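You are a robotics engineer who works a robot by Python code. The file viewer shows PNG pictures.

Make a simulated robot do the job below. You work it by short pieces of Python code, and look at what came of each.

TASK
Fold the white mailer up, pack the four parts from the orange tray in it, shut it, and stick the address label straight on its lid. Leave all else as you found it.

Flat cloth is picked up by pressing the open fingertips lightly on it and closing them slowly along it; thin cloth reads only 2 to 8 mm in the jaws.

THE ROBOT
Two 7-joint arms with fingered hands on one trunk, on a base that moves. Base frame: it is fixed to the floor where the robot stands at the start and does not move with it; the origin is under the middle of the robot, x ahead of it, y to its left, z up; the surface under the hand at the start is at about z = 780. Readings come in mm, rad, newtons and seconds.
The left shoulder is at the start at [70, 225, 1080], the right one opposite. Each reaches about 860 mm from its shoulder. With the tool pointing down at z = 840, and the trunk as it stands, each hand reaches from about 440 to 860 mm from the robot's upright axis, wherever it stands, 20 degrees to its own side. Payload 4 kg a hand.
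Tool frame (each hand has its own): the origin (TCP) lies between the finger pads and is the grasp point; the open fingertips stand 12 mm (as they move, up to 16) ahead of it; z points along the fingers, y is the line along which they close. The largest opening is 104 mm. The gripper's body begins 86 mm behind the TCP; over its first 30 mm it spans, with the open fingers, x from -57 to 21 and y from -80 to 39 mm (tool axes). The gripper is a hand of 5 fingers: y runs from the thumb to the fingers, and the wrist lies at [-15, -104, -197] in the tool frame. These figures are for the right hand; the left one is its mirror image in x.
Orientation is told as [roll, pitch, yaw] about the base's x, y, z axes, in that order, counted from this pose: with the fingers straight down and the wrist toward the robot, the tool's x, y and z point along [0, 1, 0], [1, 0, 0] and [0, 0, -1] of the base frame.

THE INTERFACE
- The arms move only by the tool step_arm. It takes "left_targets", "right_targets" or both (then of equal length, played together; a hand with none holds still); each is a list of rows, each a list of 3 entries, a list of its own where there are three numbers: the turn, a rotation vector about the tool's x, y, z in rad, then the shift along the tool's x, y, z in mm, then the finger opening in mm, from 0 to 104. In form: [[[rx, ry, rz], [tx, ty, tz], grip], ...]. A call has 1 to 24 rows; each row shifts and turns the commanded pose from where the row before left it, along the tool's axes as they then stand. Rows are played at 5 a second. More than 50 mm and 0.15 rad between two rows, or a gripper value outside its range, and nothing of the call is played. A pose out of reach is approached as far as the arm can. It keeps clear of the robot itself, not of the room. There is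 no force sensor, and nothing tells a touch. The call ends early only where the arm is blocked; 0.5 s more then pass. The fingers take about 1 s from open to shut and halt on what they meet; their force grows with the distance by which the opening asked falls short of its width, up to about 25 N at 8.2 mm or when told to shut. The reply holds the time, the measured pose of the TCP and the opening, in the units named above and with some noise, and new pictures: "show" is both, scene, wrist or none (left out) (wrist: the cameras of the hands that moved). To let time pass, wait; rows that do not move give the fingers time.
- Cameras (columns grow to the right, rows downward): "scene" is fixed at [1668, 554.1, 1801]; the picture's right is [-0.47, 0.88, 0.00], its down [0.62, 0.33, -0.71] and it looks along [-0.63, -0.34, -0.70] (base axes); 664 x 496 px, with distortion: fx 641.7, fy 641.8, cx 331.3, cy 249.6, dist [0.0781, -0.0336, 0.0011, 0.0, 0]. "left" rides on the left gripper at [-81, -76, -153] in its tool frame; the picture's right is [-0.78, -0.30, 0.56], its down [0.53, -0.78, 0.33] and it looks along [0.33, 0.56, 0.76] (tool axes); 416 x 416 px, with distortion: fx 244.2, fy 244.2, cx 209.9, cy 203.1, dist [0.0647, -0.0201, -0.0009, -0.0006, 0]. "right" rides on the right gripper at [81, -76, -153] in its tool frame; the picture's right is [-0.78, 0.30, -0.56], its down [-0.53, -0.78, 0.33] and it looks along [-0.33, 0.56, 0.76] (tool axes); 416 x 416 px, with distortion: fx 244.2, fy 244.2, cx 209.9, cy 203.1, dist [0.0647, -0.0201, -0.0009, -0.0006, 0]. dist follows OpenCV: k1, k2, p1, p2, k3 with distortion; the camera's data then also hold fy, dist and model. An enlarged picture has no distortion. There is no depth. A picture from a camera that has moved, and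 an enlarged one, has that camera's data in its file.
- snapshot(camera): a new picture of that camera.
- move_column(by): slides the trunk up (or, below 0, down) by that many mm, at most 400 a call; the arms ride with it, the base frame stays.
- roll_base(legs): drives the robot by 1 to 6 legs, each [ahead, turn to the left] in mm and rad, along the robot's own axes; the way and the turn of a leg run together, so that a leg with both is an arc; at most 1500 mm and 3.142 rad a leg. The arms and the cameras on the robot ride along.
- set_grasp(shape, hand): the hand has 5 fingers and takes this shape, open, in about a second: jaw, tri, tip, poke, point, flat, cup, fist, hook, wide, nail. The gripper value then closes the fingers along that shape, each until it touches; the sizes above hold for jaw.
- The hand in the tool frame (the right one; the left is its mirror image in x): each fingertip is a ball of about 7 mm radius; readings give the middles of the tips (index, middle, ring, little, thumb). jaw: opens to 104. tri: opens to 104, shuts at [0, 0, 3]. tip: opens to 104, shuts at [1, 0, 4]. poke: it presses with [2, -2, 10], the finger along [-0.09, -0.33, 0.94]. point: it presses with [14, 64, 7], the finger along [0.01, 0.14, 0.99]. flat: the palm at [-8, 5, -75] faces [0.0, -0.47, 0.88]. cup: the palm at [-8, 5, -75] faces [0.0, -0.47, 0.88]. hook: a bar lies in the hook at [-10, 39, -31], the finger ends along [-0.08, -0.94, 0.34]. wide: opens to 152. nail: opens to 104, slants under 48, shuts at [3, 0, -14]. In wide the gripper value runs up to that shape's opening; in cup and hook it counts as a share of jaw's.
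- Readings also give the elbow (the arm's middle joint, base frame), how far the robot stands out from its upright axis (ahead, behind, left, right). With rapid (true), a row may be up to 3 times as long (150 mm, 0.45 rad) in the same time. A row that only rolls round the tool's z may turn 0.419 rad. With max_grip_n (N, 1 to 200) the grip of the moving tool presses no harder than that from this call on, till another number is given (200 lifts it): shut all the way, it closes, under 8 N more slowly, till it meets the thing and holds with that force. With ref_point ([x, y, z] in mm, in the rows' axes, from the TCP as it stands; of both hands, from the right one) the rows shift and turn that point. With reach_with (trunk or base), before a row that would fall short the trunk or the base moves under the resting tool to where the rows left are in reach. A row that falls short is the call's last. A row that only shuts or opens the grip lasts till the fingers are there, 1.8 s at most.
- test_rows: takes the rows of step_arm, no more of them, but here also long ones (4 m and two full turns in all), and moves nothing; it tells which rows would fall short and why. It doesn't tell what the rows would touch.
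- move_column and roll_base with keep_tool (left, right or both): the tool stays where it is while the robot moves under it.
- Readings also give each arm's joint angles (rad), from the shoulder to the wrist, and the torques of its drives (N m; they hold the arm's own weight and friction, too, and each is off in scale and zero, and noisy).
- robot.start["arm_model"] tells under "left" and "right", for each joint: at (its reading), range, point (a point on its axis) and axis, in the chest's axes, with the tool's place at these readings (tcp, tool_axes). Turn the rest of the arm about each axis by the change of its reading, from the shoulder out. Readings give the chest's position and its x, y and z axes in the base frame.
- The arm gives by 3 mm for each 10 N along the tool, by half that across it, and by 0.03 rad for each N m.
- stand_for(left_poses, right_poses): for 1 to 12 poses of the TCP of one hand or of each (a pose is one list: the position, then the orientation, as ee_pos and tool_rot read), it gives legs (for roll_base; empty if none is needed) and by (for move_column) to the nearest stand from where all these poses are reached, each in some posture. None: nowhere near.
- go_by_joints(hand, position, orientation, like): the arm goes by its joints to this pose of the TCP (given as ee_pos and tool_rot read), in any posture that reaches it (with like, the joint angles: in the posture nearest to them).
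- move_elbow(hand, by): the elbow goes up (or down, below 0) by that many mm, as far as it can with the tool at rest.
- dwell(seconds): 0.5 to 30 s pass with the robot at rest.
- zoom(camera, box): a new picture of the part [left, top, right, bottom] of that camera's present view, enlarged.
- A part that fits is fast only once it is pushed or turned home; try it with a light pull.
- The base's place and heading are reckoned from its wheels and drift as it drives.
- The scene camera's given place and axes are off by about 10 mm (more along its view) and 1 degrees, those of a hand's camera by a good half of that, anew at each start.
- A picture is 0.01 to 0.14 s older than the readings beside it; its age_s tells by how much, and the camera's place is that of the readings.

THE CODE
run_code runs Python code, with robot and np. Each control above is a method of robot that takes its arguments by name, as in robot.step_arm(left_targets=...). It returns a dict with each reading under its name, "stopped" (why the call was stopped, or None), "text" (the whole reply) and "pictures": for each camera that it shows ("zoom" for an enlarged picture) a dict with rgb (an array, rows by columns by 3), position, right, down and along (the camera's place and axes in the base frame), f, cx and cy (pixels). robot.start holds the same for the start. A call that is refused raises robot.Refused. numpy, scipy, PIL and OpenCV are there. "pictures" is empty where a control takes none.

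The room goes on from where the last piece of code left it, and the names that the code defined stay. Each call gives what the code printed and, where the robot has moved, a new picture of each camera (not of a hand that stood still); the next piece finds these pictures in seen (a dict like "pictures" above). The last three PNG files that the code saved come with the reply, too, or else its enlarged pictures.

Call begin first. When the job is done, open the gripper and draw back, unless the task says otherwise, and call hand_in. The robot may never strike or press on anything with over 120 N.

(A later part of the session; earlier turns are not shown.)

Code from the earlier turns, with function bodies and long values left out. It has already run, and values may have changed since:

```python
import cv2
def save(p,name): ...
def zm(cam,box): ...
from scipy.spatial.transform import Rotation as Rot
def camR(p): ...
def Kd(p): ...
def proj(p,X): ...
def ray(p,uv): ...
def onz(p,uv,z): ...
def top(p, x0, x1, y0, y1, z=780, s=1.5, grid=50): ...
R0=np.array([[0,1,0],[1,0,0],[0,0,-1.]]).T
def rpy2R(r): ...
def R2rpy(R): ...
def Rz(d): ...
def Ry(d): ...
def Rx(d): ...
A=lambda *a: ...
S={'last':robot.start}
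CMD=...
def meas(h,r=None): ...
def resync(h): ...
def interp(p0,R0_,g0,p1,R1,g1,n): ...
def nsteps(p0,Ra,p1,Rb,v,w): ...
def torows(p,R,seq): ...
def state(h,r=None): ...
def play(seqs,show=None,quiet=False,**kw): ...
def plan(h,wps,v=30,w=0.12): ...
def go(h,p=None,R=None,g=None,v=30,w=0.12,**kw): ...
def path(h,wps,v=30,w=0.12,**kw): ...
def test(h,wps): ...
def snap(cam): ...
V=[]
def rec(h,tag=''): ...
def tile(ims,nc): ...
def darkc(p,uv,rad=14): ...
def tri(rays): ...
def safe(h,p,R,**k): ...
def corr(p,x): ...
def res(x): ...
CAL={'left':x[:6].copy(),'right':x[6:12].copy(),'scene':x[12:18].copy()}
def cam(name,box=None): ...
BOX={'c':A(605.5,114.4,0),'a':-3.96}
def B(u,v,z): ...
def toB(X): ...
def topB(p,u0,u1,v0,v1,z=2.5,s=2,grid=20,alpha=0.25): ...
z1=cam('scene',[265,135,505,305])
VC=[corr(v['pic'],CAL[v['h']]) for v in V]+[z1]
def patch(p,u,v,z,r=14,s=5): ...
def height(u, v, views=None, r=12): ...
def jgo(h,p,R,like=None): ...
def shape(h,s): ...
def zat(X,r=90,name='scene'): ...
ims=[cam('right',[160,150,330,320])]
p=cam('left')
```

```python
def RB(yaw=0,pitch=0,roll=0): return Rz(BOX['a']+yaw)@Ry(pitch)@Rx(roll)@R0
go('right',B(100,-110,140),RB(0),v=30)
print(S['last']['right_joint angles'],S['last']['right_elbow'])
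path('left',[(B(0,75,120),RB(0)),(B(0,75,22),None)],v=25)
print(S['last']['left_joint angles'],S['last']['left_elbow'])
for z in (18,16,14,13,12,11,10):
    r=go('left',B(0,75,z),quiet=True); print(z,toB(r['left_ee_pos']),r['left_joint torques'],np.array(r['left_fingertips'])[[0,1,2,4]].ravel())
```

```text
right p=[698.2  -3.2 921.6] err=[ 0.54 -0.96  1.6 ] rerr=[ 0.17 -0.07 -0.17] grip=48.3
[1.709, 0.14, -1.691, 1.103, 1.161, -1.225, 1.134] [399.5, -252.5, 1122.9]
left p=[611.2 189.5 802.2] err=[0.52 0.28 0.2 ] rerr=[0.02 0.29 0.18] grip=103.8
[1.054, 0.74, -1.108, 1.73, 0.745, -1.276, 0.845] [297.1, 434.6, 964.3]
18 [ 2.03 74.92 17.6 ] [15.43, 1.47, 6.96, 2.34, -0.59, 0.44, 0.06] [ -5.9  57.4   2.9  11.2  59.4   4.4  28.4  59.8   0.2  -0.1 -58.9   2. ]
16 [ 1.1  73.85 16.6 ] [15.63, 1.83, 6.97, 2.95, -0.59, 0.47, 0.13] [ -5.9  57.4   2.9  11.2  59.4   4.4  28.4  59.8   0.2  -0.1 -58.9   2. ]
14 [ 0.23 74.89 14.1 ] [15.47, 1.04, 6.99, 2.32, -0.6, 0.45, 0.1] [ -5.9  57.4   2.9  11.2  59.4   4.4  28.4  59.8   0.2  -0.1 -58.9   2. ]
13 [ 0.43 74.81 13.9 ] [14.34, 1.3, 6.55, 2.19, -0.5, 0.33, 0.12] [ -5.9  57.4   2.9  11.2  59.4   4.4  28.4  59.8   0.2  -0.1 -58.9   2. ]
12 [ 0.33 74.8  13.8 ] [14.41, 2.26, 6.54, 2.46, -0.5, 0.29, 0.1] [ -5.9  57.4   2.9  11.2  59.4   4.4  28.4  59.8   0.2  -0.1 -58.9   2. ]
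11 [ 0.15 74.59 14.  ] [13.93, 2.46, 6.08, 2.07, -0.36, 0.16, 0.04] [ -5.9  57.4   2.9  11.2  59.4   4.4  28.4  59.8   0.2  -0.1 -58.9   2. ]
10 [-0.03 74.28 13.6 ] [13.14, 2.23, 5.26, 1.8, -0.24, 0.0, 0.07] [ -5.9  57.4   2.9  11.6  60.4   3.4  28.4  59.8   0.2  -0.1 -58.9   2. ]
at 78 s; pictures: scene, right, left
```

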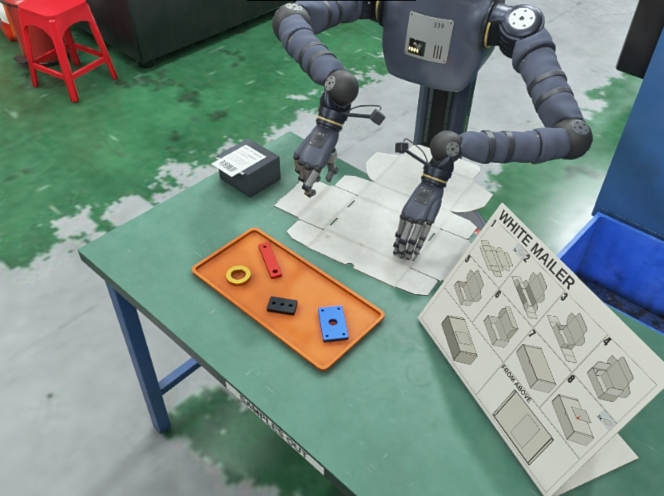

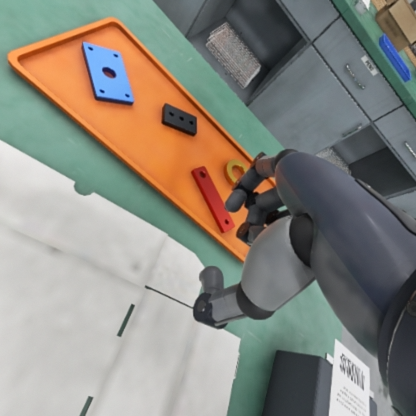

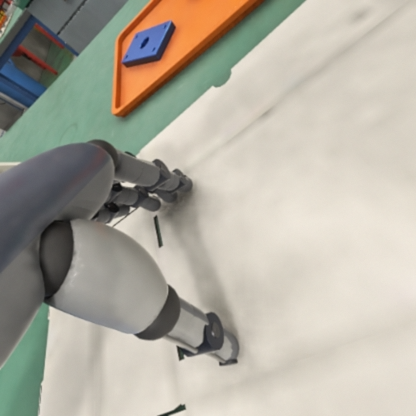

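```python
AM=robot.start['arm_model']
def fk(h,q,chest=None):
    m=AM[h]; R=np.eye(3); t=np.zeros(3); pts=[];axs=[]
    for i in range(7):
        a=np.array(m['axis'][i],float); a/=np.linalg.norm(a); p=np.array(m['point'][i],float)
        pw=R@p+t; aw=R@a; pts.append(pw); axs.append(aw)
        Ri=Rot.from_rotvec(aw*(q[i]-m['at'][i])).as_matrix()
        R=Ri@R; t=Ri@(t-pw)+pw
    tcp=R@np.array(m['tcp'])+t; Rt=R@np.array(m['tool_axes']).T
    c=np.array(S['last']['chest position']) if chest is None else np.array(chest,float)
    return tcp+c,Rt,np.array(pts)+c,np.array(axs)
def jac(h,q,X=None,chest=None):
    p,R,pts,axs=fk(h,q,chest); X=p if X is None else X
    return np.vstack([np.cross(axs,X-pts).T,axs.T])
for h in ('left','right'):
    p,R,pts,axs=fk(h,S['last'][h+'_joint angles']); print(p,meas(h)[0],pts[3],S['last'][h+'_elbow'])
go('left',B(0,75,25))
save(topB(corr(robot.start['pictures']['scene'],CAL['scene']),-260,500,-480,480,z=0,s=1.4,grid=50),'a.png')
# triangulate the card's top corner and the block's top corners
s0=corr(robot.start['pictures']['scene'],CAL['scene'])
def trip(obs): 
    X,e=tri([(p['position'],ray(p,uv)[0]) for p,uv in obs]); return X,toB(X),np.array(e)
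print('card top',trip([(s0,(501,203)),(VC[18],(198,8))]))
print('card foot',toB(onz(VC[18],[(173,168),(100,122)],780)))
save(tile([cv2.resize(VC[k]['rgb'],None,fx=2,fy=2,interpolation=cv2.INTER_CUBIC) for k in (1,8)],2),'b.png')
save(cam('scene',[200,125,300,200]),'c.png')
```

```text
[610.2  188.53 792.56] [610.6 188.5 793.6] [294.12 436.28 960.04] [292.0, 435.9, 960.6]
[697.59  -2.43 920.31] [697.8  -3.5 922. ] [ 396.35 -251.98 1122.29] [398.6, -251.1, 1124.4]
left p=[611.5 188.9 805.6] err=[ 0.82 -0.32  0.6 ] rerr=[ 0.1  -0.18  0.24] grip=103.9
card top (array([ 728.45,  397.78, 1070.36]), array([103.09, 291.2 , 290.36]), array([5.09, 5.09]))
card foot [[209.81 209.21   0.  ]
 [ 45.22 307.42   0.  ]]
at 79 s; pictures: scene, left, a.png, b.png, c.png
```

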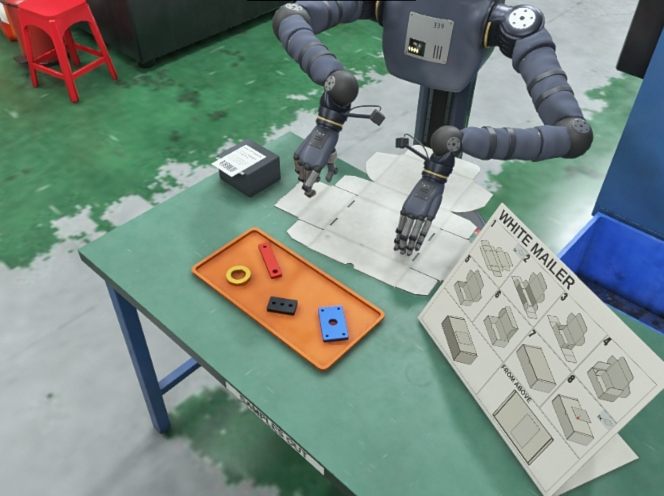

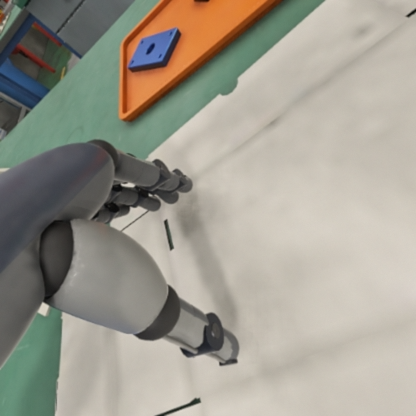

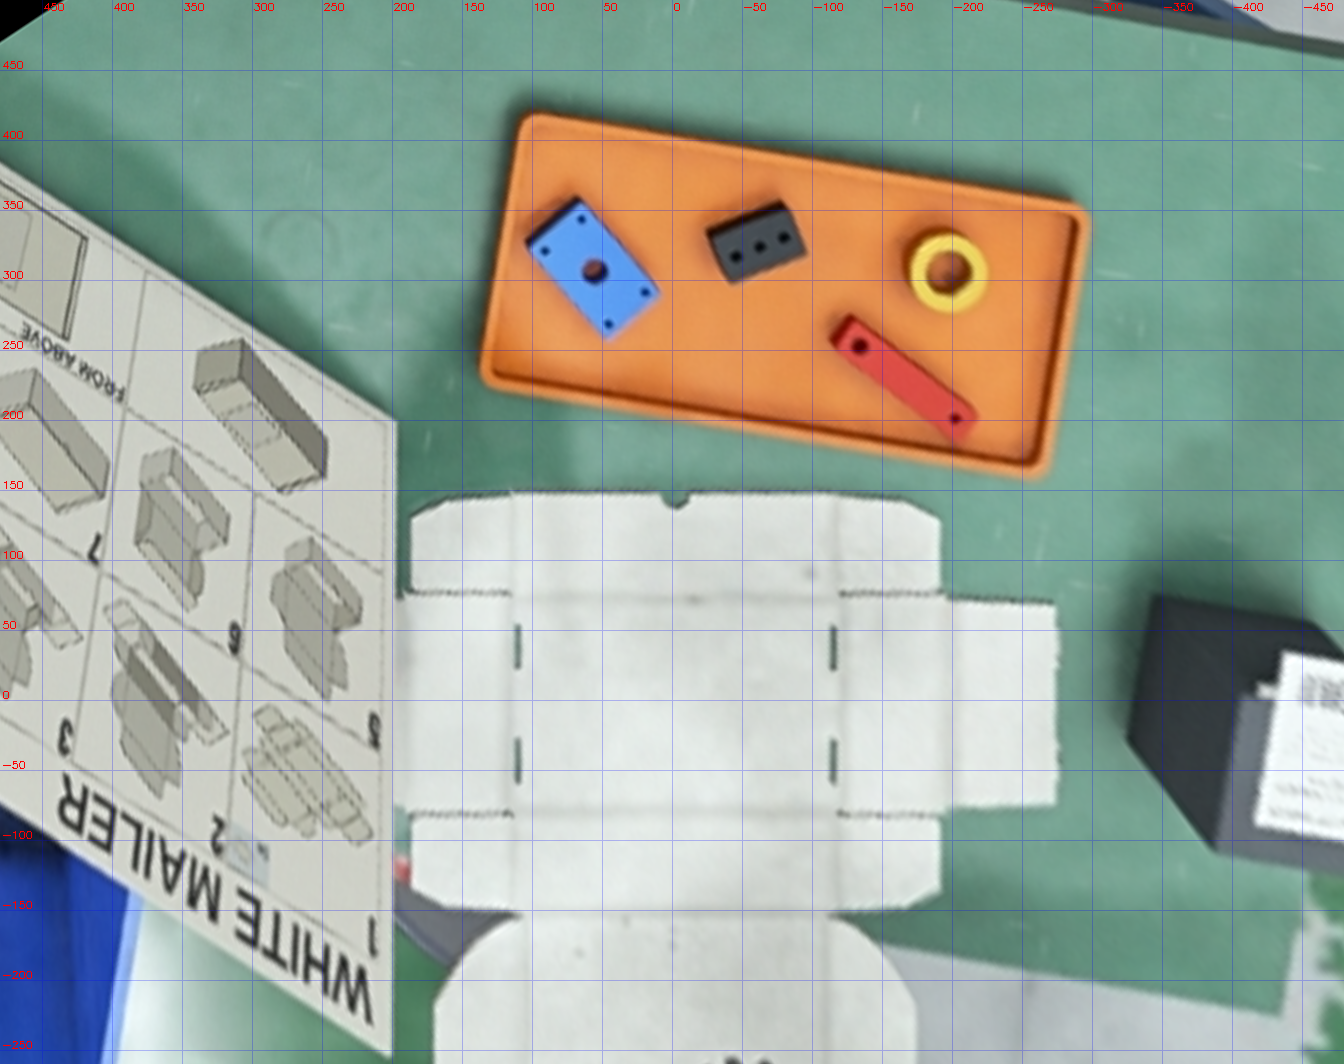

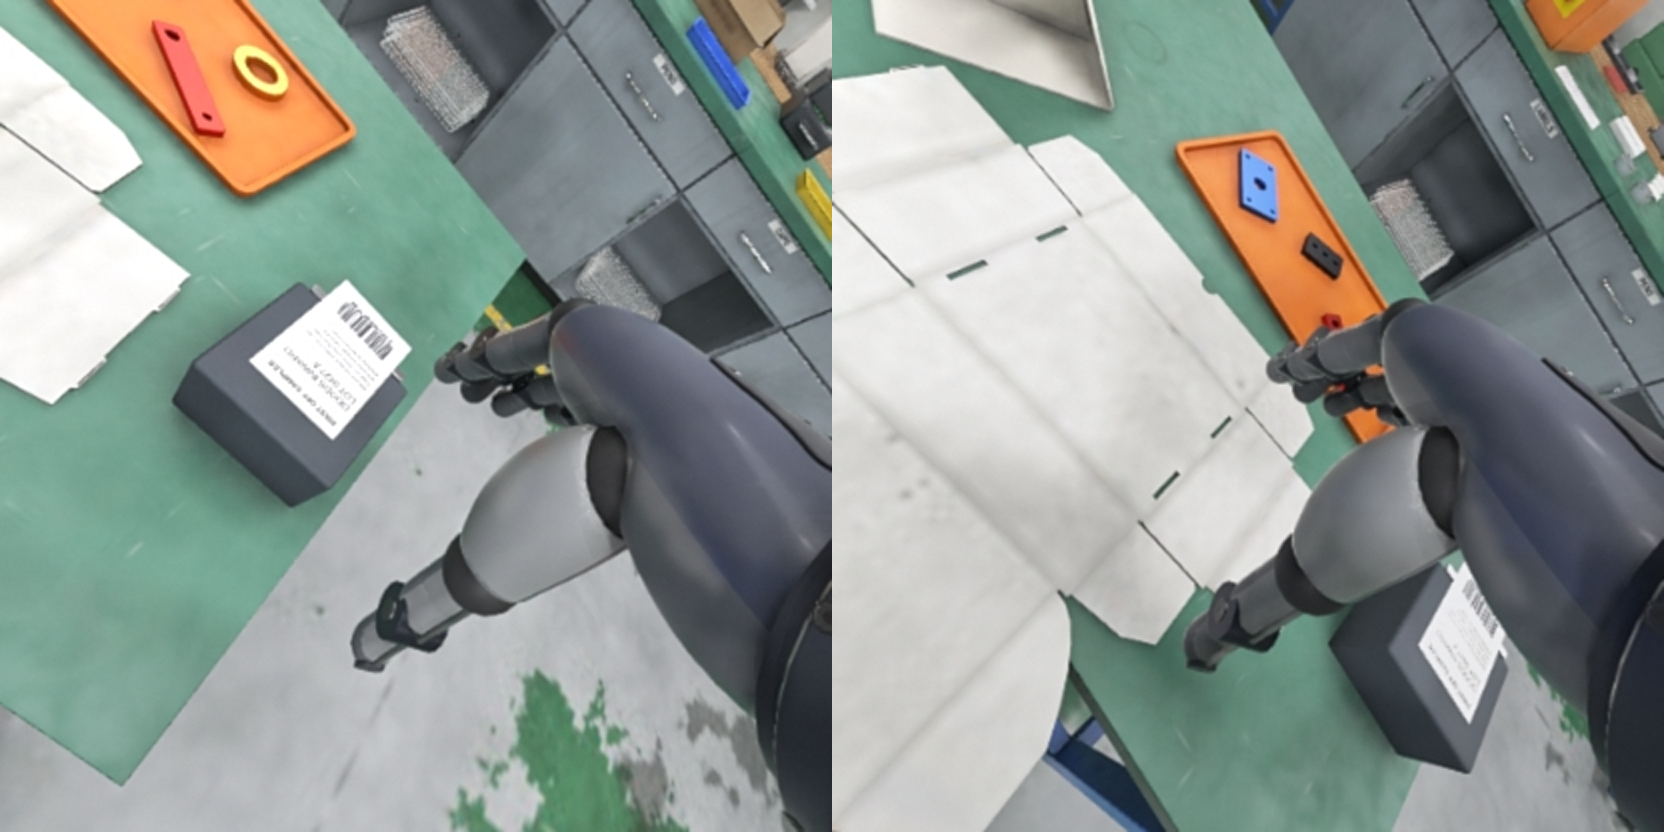

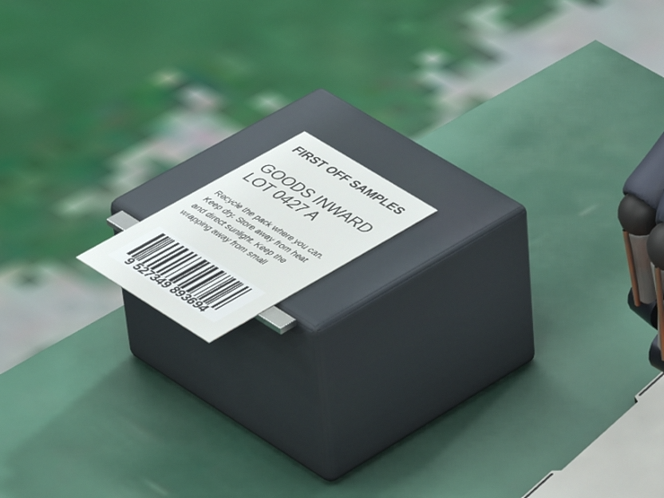

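```python
def tipw(h,i=0,r=None):
    r=r or S['last']; p,R=meas(h,r); return p+R@np.array(r[h+'_fingertips'][i])
def at(X,R,off): return np.asarray(X,float)-R@np.asarray(off,float)
path('left',[(B(-40,75,25),),(B(-40,75,9),)],v=15)
NI=A(1.7,30.8,-14.3)
Rn=RB(0,8)
path('right',[(at(B(163,-60,60),Rn,NI),Rn),(at(B(163,-60,16),Rn,NI),)],v=20)
for z in (12,10,9,8,7):
    r=go('right',at(B(163,-60,z),Rn,NI),quiet=True); print(z,toB(tipw('right')),r['right_joint torques'],r['right_fingertips'][0])
save(tile([zat(B(150,-60,5),50,'left'),zat(B(150,-60,5),40,'right'),zat(B(150,-60,15),60)],2),'a.png')
```

```text
left p=[572.3 191.8 793.6] err=[ 1.52 -0.18  4.6 ] rerr=[ 0.18 -0.7   0.24] grip=103.7
right p=[729.8  43.4 788.5] err=[-1.64 -0.43  2.37] rerr=[ 0.5  -0.24  0.39] grip=48.3
12 [160.8  -60.72  16.83] [21.38, -0.94, 0.44, -4.27, -0.39, 0.46, 0.05] [1.5, 30.7, -13.1]
10 [158.4  -60.89  13.93] [21.4, -0.75, 0.85, -4.33, -0.35, 0.42, 0.04] [1.5, 30.7, -13.1]
9 [158.32 -61.2   13.43] [21.34, -0.85, 1.0, -4.38, -0.36, 0.42, 0.0] [1.5, 30.7, -13.1]
8 [158.62 -61.08  12.03] [20.96, -1.99, 0.66, -4.33, -0.39, 0.41, 0.07] [1.5, 30.7, -13.1]
7 [159.72 -59.6   12.53] [21.73, -0.96, -1.36, -2.76, 0.39, 0.45, 0.2] [1.5, 30.7, -13.1]
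at 88 s; pictures: scene, right, left, a.png
```

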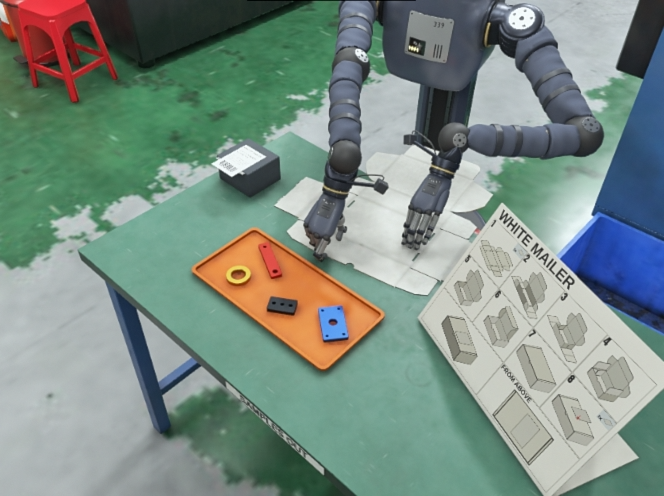

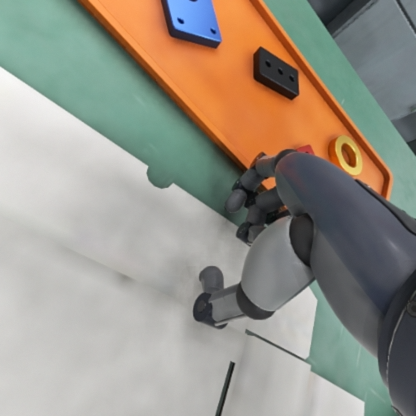

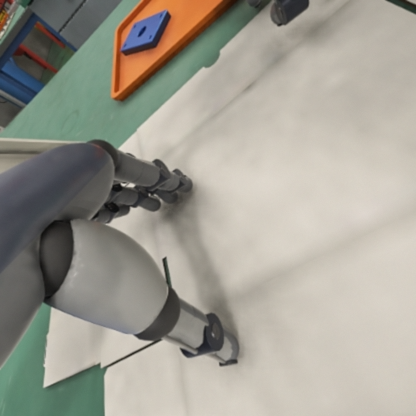

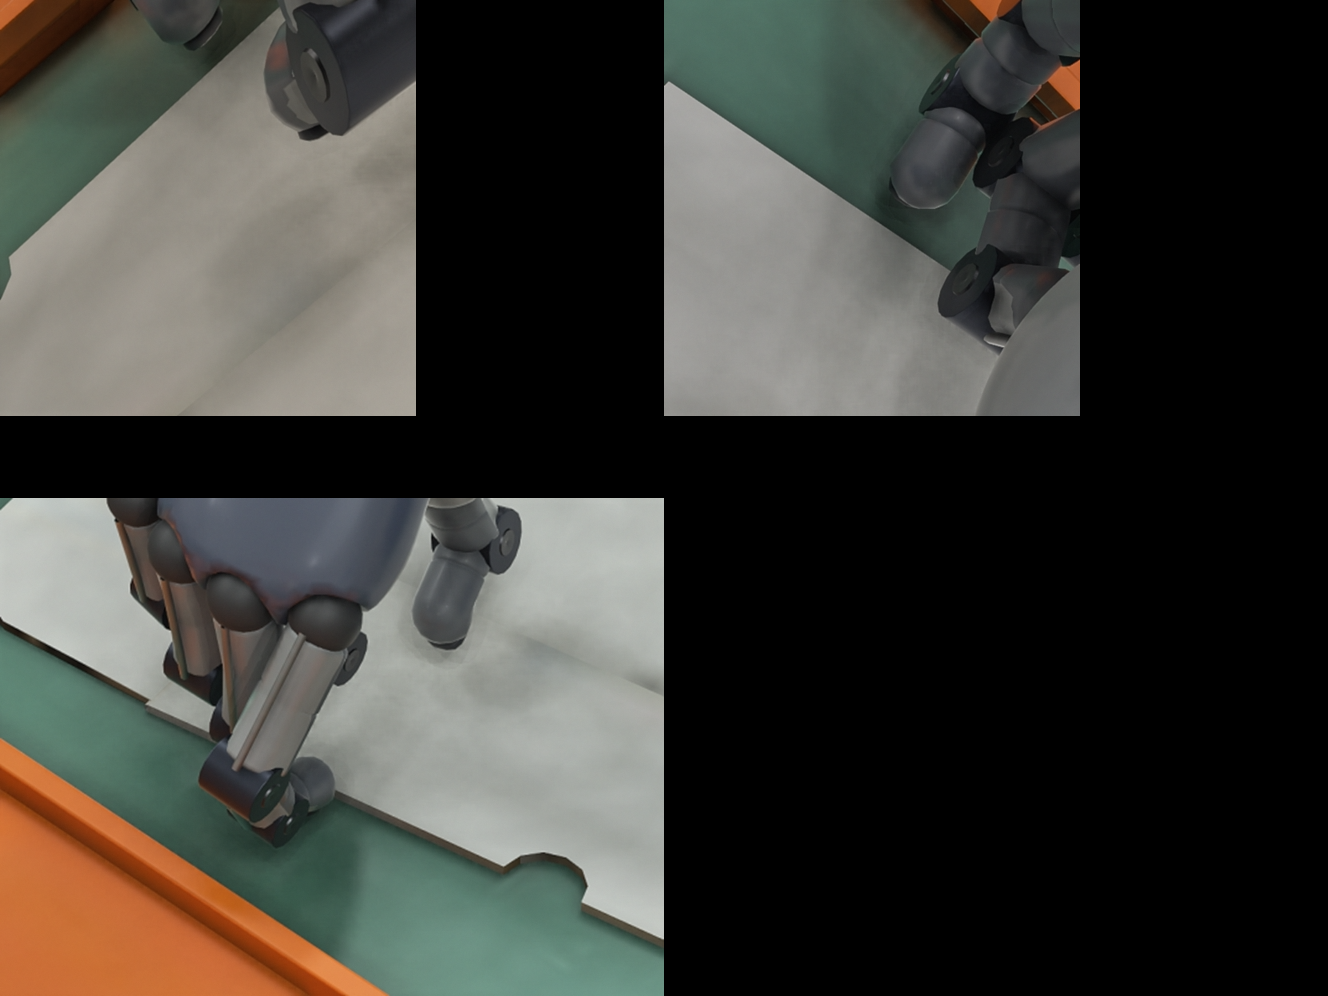

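```python
print(S['last']['text'][:300])
play({'left':plan('left',[(B(-40,75,40),),(B(-50,110,170),)],v=20),'right':plan('right',[(B(125,-62,40),),(B(-30,-150,170),RB(20))],v=20)})
r=robot.roll_base(legs=[[110,0]]); S['last']=r; print(r['text'])
```

```text
clock: 88.4
left_ee_pos: [571.6, 192.1, 793.6]
left_tool_rot: [0.003, -0.012, -0.065]
left_grip_width: 104.1
left_shape: jaw
left_fingertips: [[-5.9, 57.4, 2.9], [11.1, 58.9, 3.6], [28.4, 59.8, 0.2], [42.8, 57.0, -19.8], [-0.1, -58.9, 2.0]]
left_joint angles: [1.005, 0.831, -1.14, 1.892, 0.691, -1.2
left p=[562.9 226.  952.7] err=[-0.32 -1.59  2.7 ] rerr=[ 0.17 -0.07  0.18] grip=103.9
right p=[563.2 -33.5 953.5] err=[-2.01 -0.33  3.5 ] rerr=[ 0.27 -0.52  0.4 ] grip=48.3
clock: 93.2
left_ee_pos: [674.1, 226.2, 954.7]
left_tool_rot: [0.002, -0.004, -0.066]
left_grip_width: 103.9
left_shape: jaw
left_fingertips: [[-5.9, 57.4, 2.9], [11.1, 58.9, 3.6], [28.4, 59.8, 0.2], [42.8, 57.0, -19.8], [-0.1, -58.9, 2.0]]
left_joint angles: [1.276, 0.892, -0.963, 1.936, 1.028, -1.553, 0.808]
left_joint torques: [13.96, 1.32, 6.78, 0.61, -0.7, 0.5, 0.15]
left_elbow: [395.6, 470.0, 1024.9]
right_ee_pos: [675.5, -33.0, 954.8]
right_tool_rot: [0.003, -0.006, 0.287]
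right_grip_width: 48.3
right_shape: nail
right_fingertips: [[1.5, 30.7, -13.1], [-9.3, -3.6, -46.6], [-24.5, -6.6, -55.7], [-36.6, -7.7, -62.0], [0.4, -31.9, -14.2]]
right_joint angles: [1.991, 0.482, -1.873, 1.801, 1.319, -1.061, 1.155]
right_joint torques: [16.33, -0.56, 6.62, -2.67, -0.8, 0.26, 0.08]
right_elbow: [461.6, -360.1, 1196.8]
trunk travel left (down, up): [-574.0, 366.0]
robot x, y, heading: [113.6, 0.5, -0.0]
stands out: [638.0, 270.0, 550.0, 430.0]
chest position: [110.6, 0.6, 1079.3]
chest axes: [[1.0, 0.0003, 0.0022], [-0.0003, 1.0, 0.0], [-0.0022, 0.0, 1.0]]
at 93 s; pictures: scene, right, left
```

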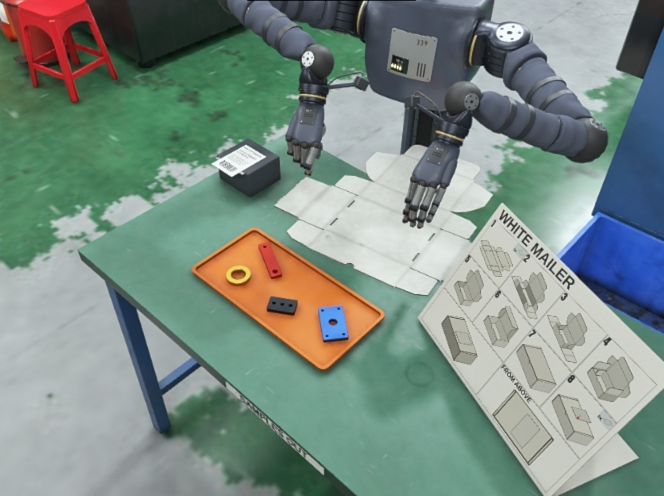

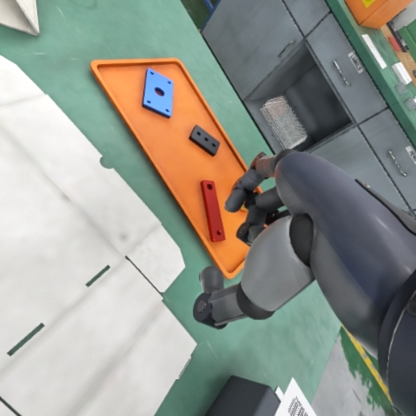

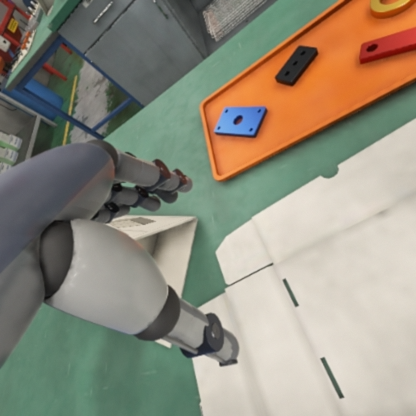

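```python
SL=dict(LF=(40.6,112.3),LN=(-40.6,112.3),RF=(40.6,-112.3),RN=(-40.6,-112.3))
def slots(p,which):
    out={}
    for n in which:
        uv=proj(p,B(*SL[n],2.3))[0]
        if not(20<uv[0]<p['rgb'].shape[1]-20 and 20<uv[1]<p['rgb'].shape[0]-20): continue
        c=darkc(p,uv,26); out[n]=toB(onz(p,[c],782.3)[0])[:2]-SL[n]
    return out
for h in ('left','right'): resync(h)
jgo('left',B(0,130,170),RB(-25),like=S['last']['left_joint angles'])
jgo('right',B(0,-150,170),RB(40),like=S['last']['right_joint angles'])
robot.dwell(seconds=0.5)
pl,pr=cam('left'),cam('right')
print(slots(pl,SL)); print(slots(pr,SL)); print(slots(cam('scene',[260,130,510,310]),SL))
```

```text
left p=[614.1 244.  951.8] err=[-0.38 -0.09  1.8 ] rerr=[-0.19 -0.22 -0.09] grip=103.9 [323.0, 523.9, 1069.8] [1.464, 1.19, -1.206, 2.061, 1.429, -1.215, 0.382]
right p=[596.1 -35.2 948.3] err=[ 0.96  0.04 -1.7 ] rerr=[-0.16 -0.26 -0.  ] grip=48.3 [440.8, -411.0, 1161.9] [1.908, 0.656, -1.717, 2.07, 1.332, -1.056, 0.908]
{'LF': array([1.33, 0.97]), 'LN': array([1.24, 1.04]), 'RF': array([1.79, 0.5 ])}
{'LF': array([0.88, 2.21]), 'LN': array([0.68, 2.28]), 'RF': array([1.31, 1.35]), 'RN': array([0.92, 1.13])}
{'LF': array([-0.02, -0.03]), 'LN': array([-0.29, -0.04]), 'RF': array([-0.34, -0.02]), 'RN': array([0.2 , 0.04])}
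at 96 s; pictures: scene, right, left, 171_zoom.png
```

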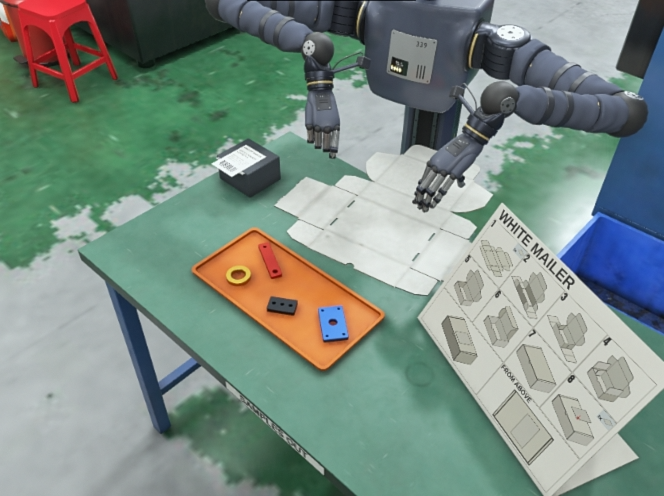

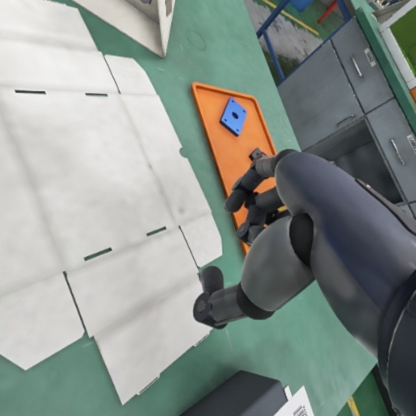

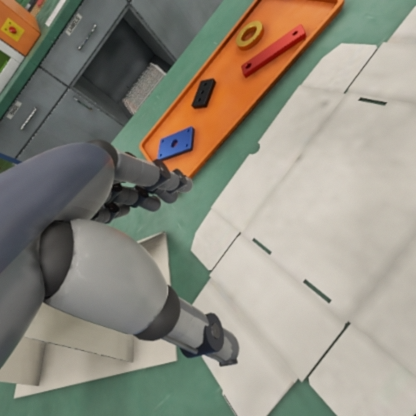

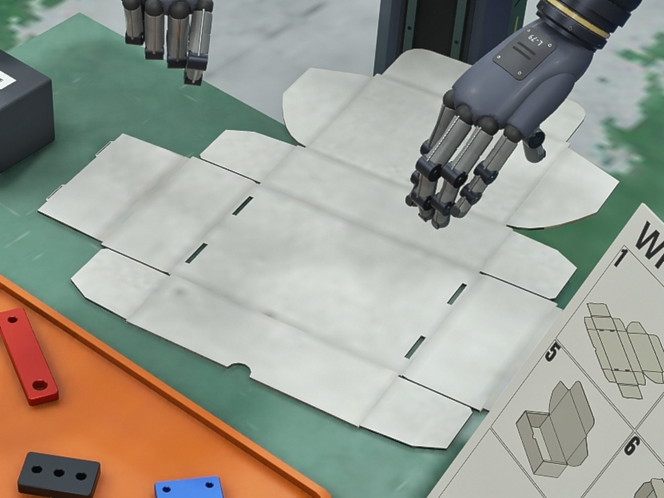

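```python
DRIFT=A(1.2,1.2,0); BOX['c']=BOX['c']+DRIFT
def cam(name,box=None):
    p=snap(name) if box is None else zm(name,box); q=corr(p,CAL[name])
    if name=='scene': q['position']=q['position']+DRIFT
    return q
NI=A(1.5,30.7,-13.1)
play({'left':plan('left',[(B(-40,75,60),RB(0)),(B(-40,75,25),)],v=20),'right':plan('right',[(at(B(163,-60,80),Rn,NI),Rn),(at(B(163,-60,20),Rn,NI),)],v=25)})
go('left',B(-40,75,8),v=8)
print(S['last']['left_elbow'],S['last']['left_joint angles'])
for z in (14,12,10,9,8,7,6):
    r=go('right',at(B(163,-60,z),Rn,NI),quiet=True); print(z,toB(tipw('right')),r['right_joint torques'],r['right_fingertips'][0])
save(tile([zat(B(150,-60,5),40,'right'),zat(B(150,-60,15),60)],2),'a.png')
```

```text
left p=[571.6 192.  804.9] err=[-0.38 -1.18 -0.1 ] rerr=[ 0.06 -0.   -0.22] grip=103.9
right p=[733.5  45.6 792.1] err=[0.58 0.38 0.8 ] rerr=[-0.17 -0.02  0.32] grip=48.3
left p=[571.2 192.4 793.1] err=[-0.78 -0.78  5.1 ] rerr=[ 0.15 -1.1  -0.16] grip=102.9
[348.9, 502.1, 1001.3] [1.119, 1.047, -1.403, 2.304, 0.628, -1.312, 1.257]
14 [163.51 -60.48  15.05] [19.41, -1.03, 6.2, -1.53, -0.66, 0.1, 0.04] [1.5, 30.7, -13.1]
12 [163.01 -59.11  14.05] [19.32, -0.96, 6.06, -1.47, -0.72, 0.12, 0.09] [1.5, 30.7, -13.1]
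10 [163.96 -59.74  10.95] [18.89, -0.03, 6.21, -1.64, -0.63, 0.14, 0.01] [1.5, 30.7, -13.1]
9 [162.32 -59.26   9.65] [19.45, -1.0, 6.02, -1.47, -0.65, 0.07, 0.05] [1.5, 30.7, -13.1]
8 [163.32 -57.78   8.55] [18.17, -0.7, 5.82, -1.71, -0.71, 0.12, 0.1] [1.5, 30.7, -13.1]
7 [162.26 -59.86   8.35] [19.42, -0.07, 6.08, -1.47, -0.62, 0.04, 0.02] [1.5, 30.7, -13.1]
6 [161.66 -59.9    6.15] [19.71, -0.22, 5.93, -1.46, -0.74, 0.07, 0.09] [1.5, 30.7, -13.1]
at 109 s; pictures: scene, right, left, a.png
```

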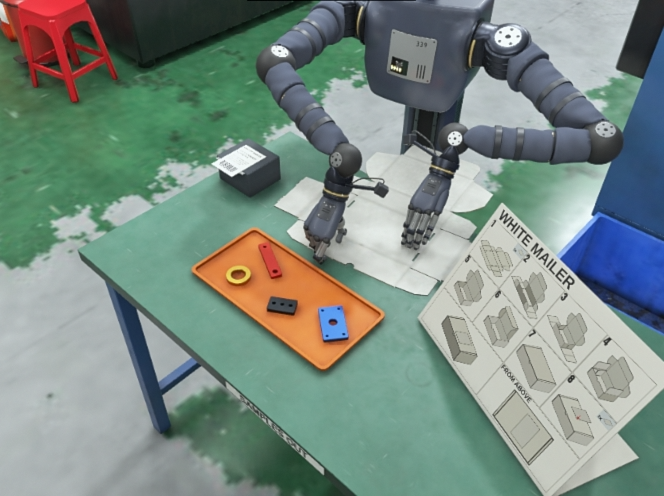

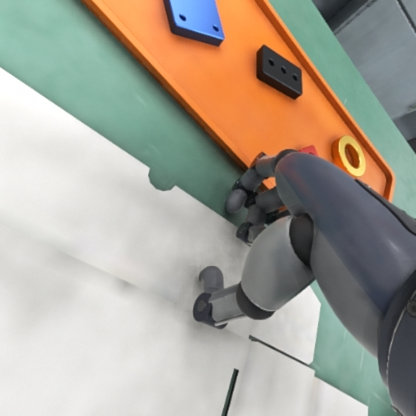

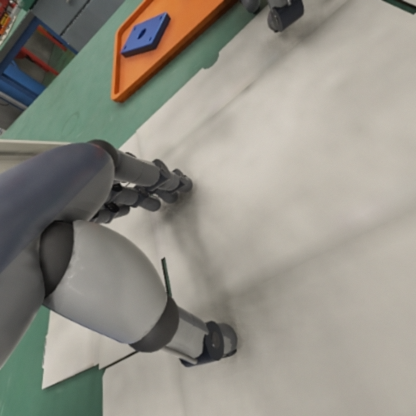

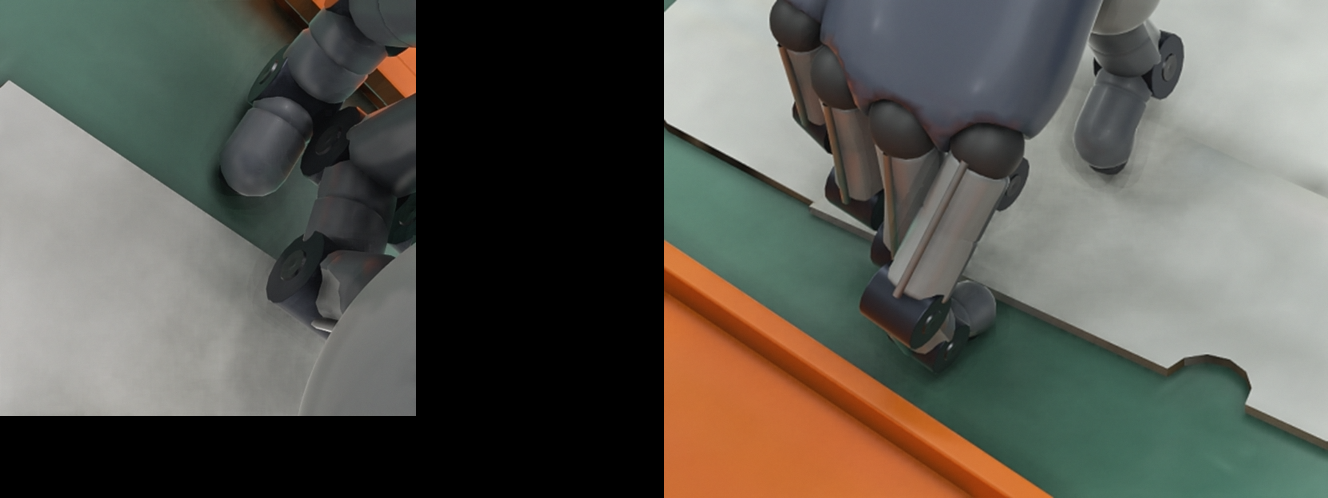

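```python
print(S['last']['left_fingertips'])
for z in (5,4,3):
    r=go('right',at(B(163,-60,z),Rn,NI),quiet=True); print(z,toB(tipw('right')),r['right_joint torques'],r['right_fingertips'][0])
ims=[]
for u in (158,155,152,149):
    r=go('right',at(B(u,-60,3),Rn,NI),quiet=True); print(u,toB(tipw('right')),r['right_joint torques'],r['right_fingertips'][0])
    ims.append(zat(B(150,-45,8),45))
save(tile(ims,2),'a.png')
```

```text
[[-5.9, 57.4, 2.9], [10.7, 59.4, 3.4], [28.4, 59.8, 0.2], [42.8, 57.0, -19.8], [-1.4, -56.3, 2.2]]
5 [162.05 -59.92   5.69] [18.16, -0.5, 5.67, -0.98, -0.37, -0.08, 0.07] [1.5, 30.7, -13.1]
4 [162.02 -59.91   6.01] [16.94, -0.43, 4.61, -0.42, -0.11, -0.07, 0.06] [1.5, 30.7, -13.1]
3 [161.81 -59.7    6.01] [16.78, -0.41, 4.97, -0.97, -0.19, -0.03, 0.01] [1.5, 30.7, -13.1]
158 [161.   -58.56   7.74] [15.39, -0.67, 4.31, 0.1, 0.31, -0.25, 0.0] [1.5, 33.2, -14.0]
155 [155.78 -58.05   8.33] [15.33, -1.44, 4.56, -0.52, 0.5, -0.21, -0.09] [1.6, 32.3, -14.3]
152 [154.18 -59.3    8.49] [15.34, -1.23, 4.5, 0.1, 0.56, -0.24, -0.07] [1.6, 32.3, -14.3]
149 [154.19 -60.55   7.24] [14.32, -1.77, 4.01, 0.72, 1.08, -0.47, -0.13] [0.7, 33.8, -13.6]
at 118 s; pictures: scene, right, left, a.png
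```

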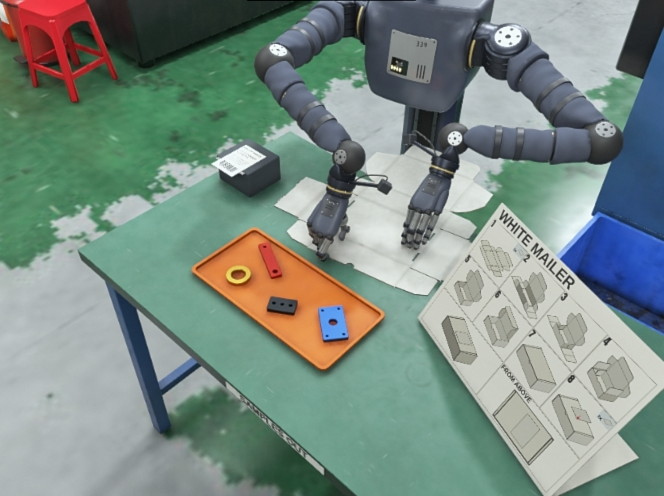

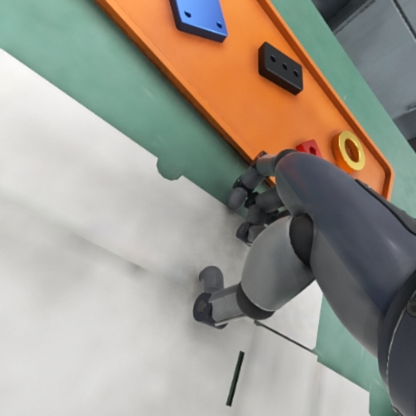

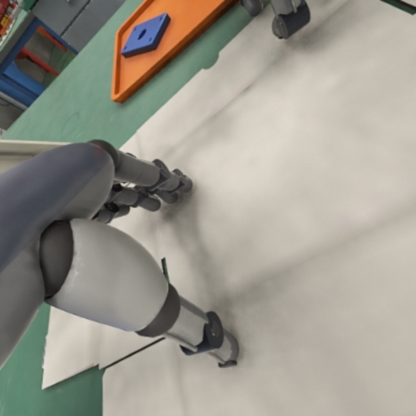

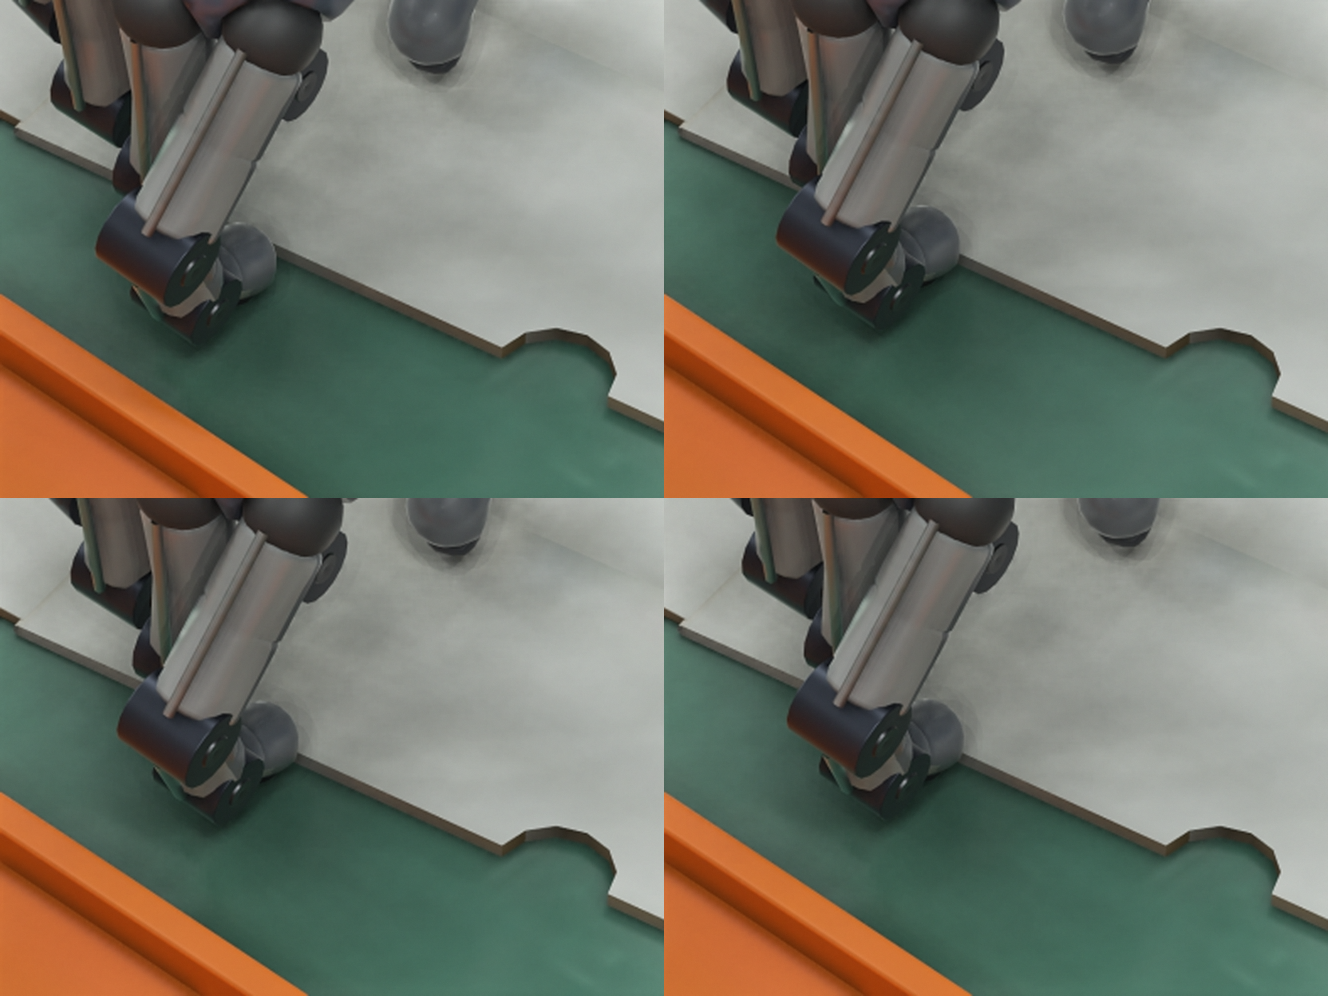

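```python
def arcF(th,r=72.5,h=5.5):
    t=np.radians(th); return (76.5+r*np.cos(t)-h*np.sin(t), 1.5+r*np.sin(t)+h*np.cos(t))
ims=[]
for th in (2,6,12,20):
    u,z=arcF(th); r=go('right',at(B(u,-60,z),Rn,NI),v=2,quiet=True); print(th,(u,z),toB(tipw('right')),r['right_joint torques'],r['right_fingertips'][0])
    ims.append(zat(B(150,-45,15),55))
save(tile(ims,2),'a.png')
```

```text
2 (np.float64(148.7638877270207), np.float64(9.526863059536346)) [148.99 -61.69   7.47] [18.27, -1.93, 6.82, 0.09, 0.21, 0.11, -0.01] [1.1, 30.3, -12.9]
6 (np.float64(148.02793086622773), np.float64(14.54818401143038)) [144.42 -60.64  16.76] [19.74, 0.07, 6.37, -1.39, -0.72, 0.03, 0.05] [1.2, 28.3, -14.8]
12 (np.float64(146.27218675370324), np.float64(21.953409388323486)) [146.24 -61.32  22.66] [19.49, -0.97, 6.44, -1.68, -0.58, -0.03, 0.04] [0.2, 30.6, -13.8]
20 (np.float64(142.74660421868717), np.float64(31.46476980543348)) [143.05 -60.13  32.06] [18.81, -0.72, 6.77, -1.67, -0.61, -0.05, 0.02] [0.2, 30.6, -13.8]
at 123 s; pictures: scene, right, a.png
```

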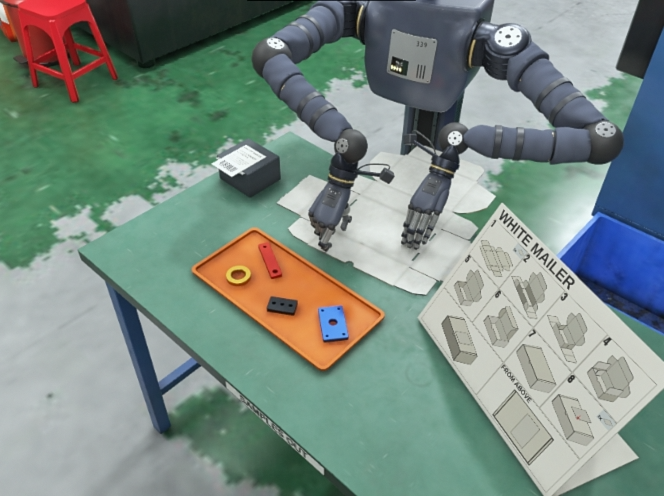

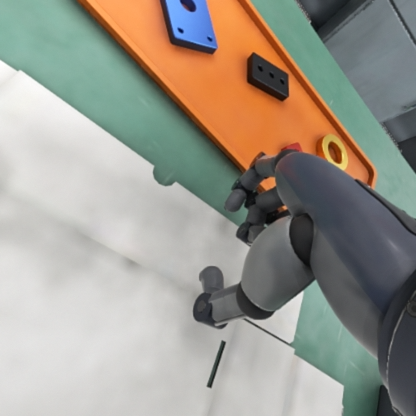

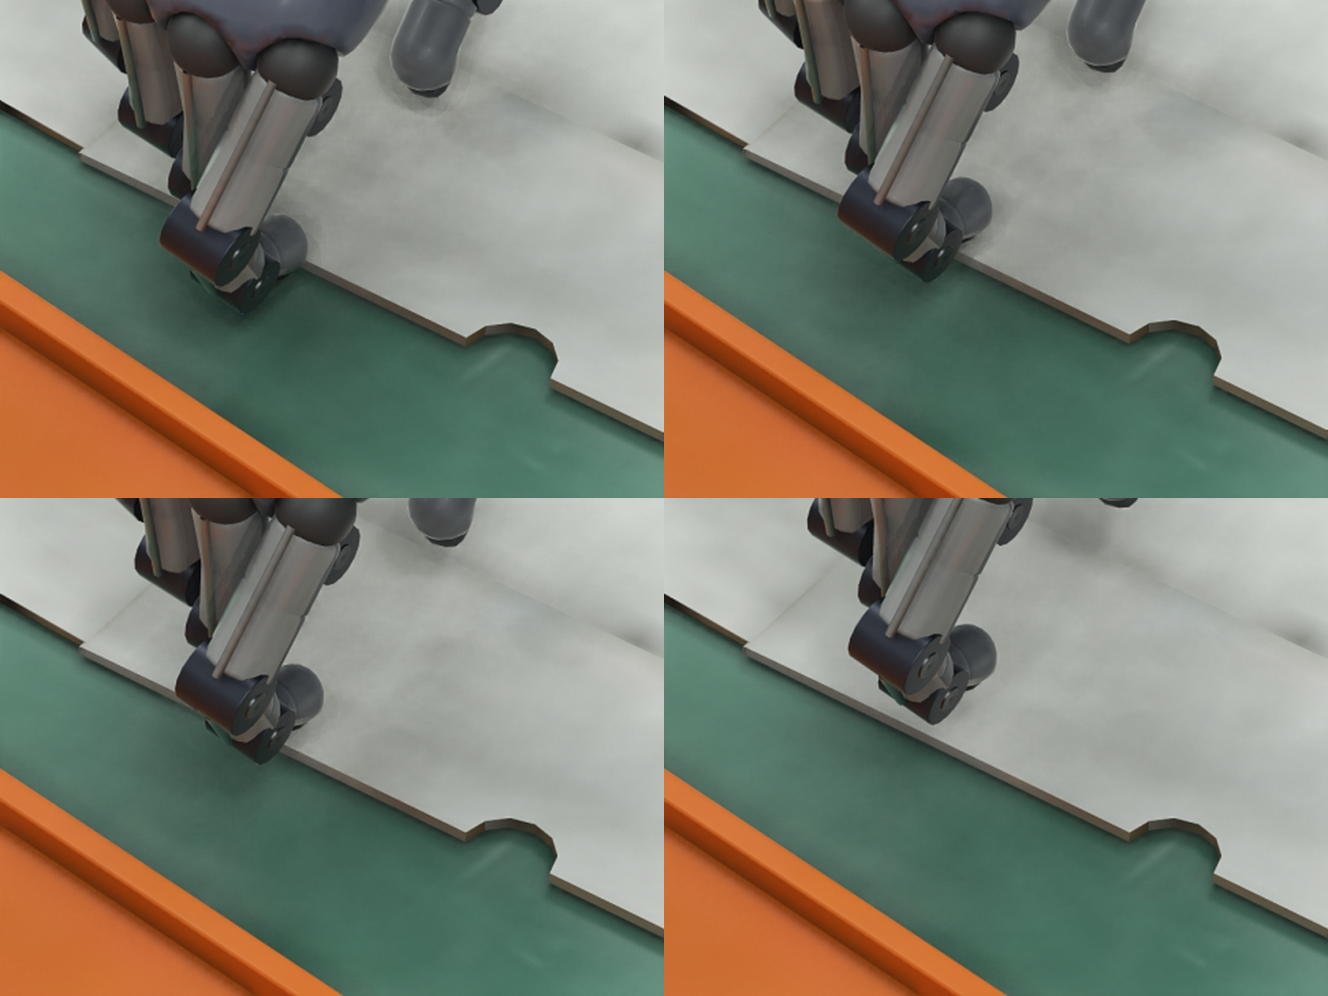

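```python
play({'left':plan('left',[(B(-40,75,40),),(B(20,150,170),)],v=20),'right':plan('right',[(B(110,-62,60),),([620,-60,960],Rz(-50)@R0)],v=25)})
def fitbox(p,which=SL,guess=None):
    d=slots(p,which); P=np.array([SL[n] for n in d]); Q=P+np.array([d[n] for n in d])
    pc,qc=P.mean(0),Q.mean(0); a=np.arctan2(np.sum(np.cross(np.c_[P-pc,np.zeros(len(P))],np.c_[Q-qc,np.zeros(len(P))])[:,2]),np.sum((P-pc)*(Q-qc)))
    t=qc-Rz(np.degrees(a))[:2,:2]@pc; e=Q-(P@Rz(np.degrees(a))[:2,:2].T+t)
    BOX['c']=BOX['c']+Rz(BOX['a'])@np.r_[t,0]; BOX['a']+=np.degrees(a); print('box',BOX,'moved',t,np.degrees(a),'resid',np.abs(e).max())
fitbox(cam('scene',[260,130,510,310]))
ims=[]
for s,g in (('hook',104),('hook',50),('point',104),('poke',104),('jaw',0),('tip',0)):
    shape('right',s)
    if g!=104: r=go('right',g=g,quiet=True); print(g,r['right_fingertips'])
    ims.append(zat(CMD['right']['p']+A(0,0,40),110))
save(tile(ims,2),'a.png')
```

```text
left p=[637.8 262.5 950.2] err=[ 0.79 -1.36  0.2 ] rerr=[ 0.01  0.17 -0.11] grip=100.3
right p=[621.7 -58.4 958.3] err=[ 1.7  1.6 -1.7] rerr=[-0.17 -0.07  0.04] grip=48.3
box {'c': array([602.98, 116.63,   0.  ]), 'a': np.float64(-5.572749894036484)} moved [-3.79  0.77] -1.6127498940364835 resid 0.2019473531435878
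hook 40.0 [[8.4, 33.0, -16.9], [-9.5, 36.8, -10.1], [-27.6, 34.5, -13.7], [-46.8, 25.0, -28.5], [49.3, 48.7, -41.9]]
hook 39.9 [[8.4, 33.0, -16.9], [-9.5, 36.8, -10.1], [-28.0, 31.0, -15.7], [-46.8, 21.3, -29.8], [49.3, 48.7, -41.9]]
50 [[7.3, 10.8, -33.9], [-9.7, 12.5, -29.0], [-27.8, 8.6, -34.2], [-43.4, 3.1, -46.5], [49.1, 47.4, -41.0]]
point 0.2 [[14.0, 64.0, -1.6], [-9.7, -6.3, -55.3], [-25.2, -9.7, -57.3], [-38.5, -9.6, -60.7], [18.0, 32.8, -27.5]]
poke 0.2 [[1.8, 4.6, 3.8], [-9.1, -3.4, -45.2], [-24.4, -7.2, -52.1], [-38.1, -9.1, -54.7], [10.1, 1.3, -39.5]]
jaw 95.8 [[5.2, 53.4, 4.3], [-10.8, 55.2, 5.3], [-29.0, 54.2, 1.8], [-44.2, 49.1, -14.7], [-0.5, -55.6, 2.1]]
0 [[6.4, 4.4, 5.5], [-11.1, 2.5, 3.7], [-26.1, 4.3, 1.1], [-41.7, 4.7, -12.6], [0.1, -6.9, 3.3]]
tip 91.7 [[1.4, 56.6, 2.9], [-8.6, -6.1, -44.6], [-24.7, -6.5, -54.4], [-36.1, -8.5, -56.7], [0.1, -52.5, 3.1]]
0 [[1.8, 2.8, 3.7], [-9.3, -3.7, -46.8], [-25.8, -6.3, -54.7], [-37.3, -7.9, -62.5], [-0.3, -7.9, 3.3]]
at 144 s; pictures: scene, right, left, a.png
```

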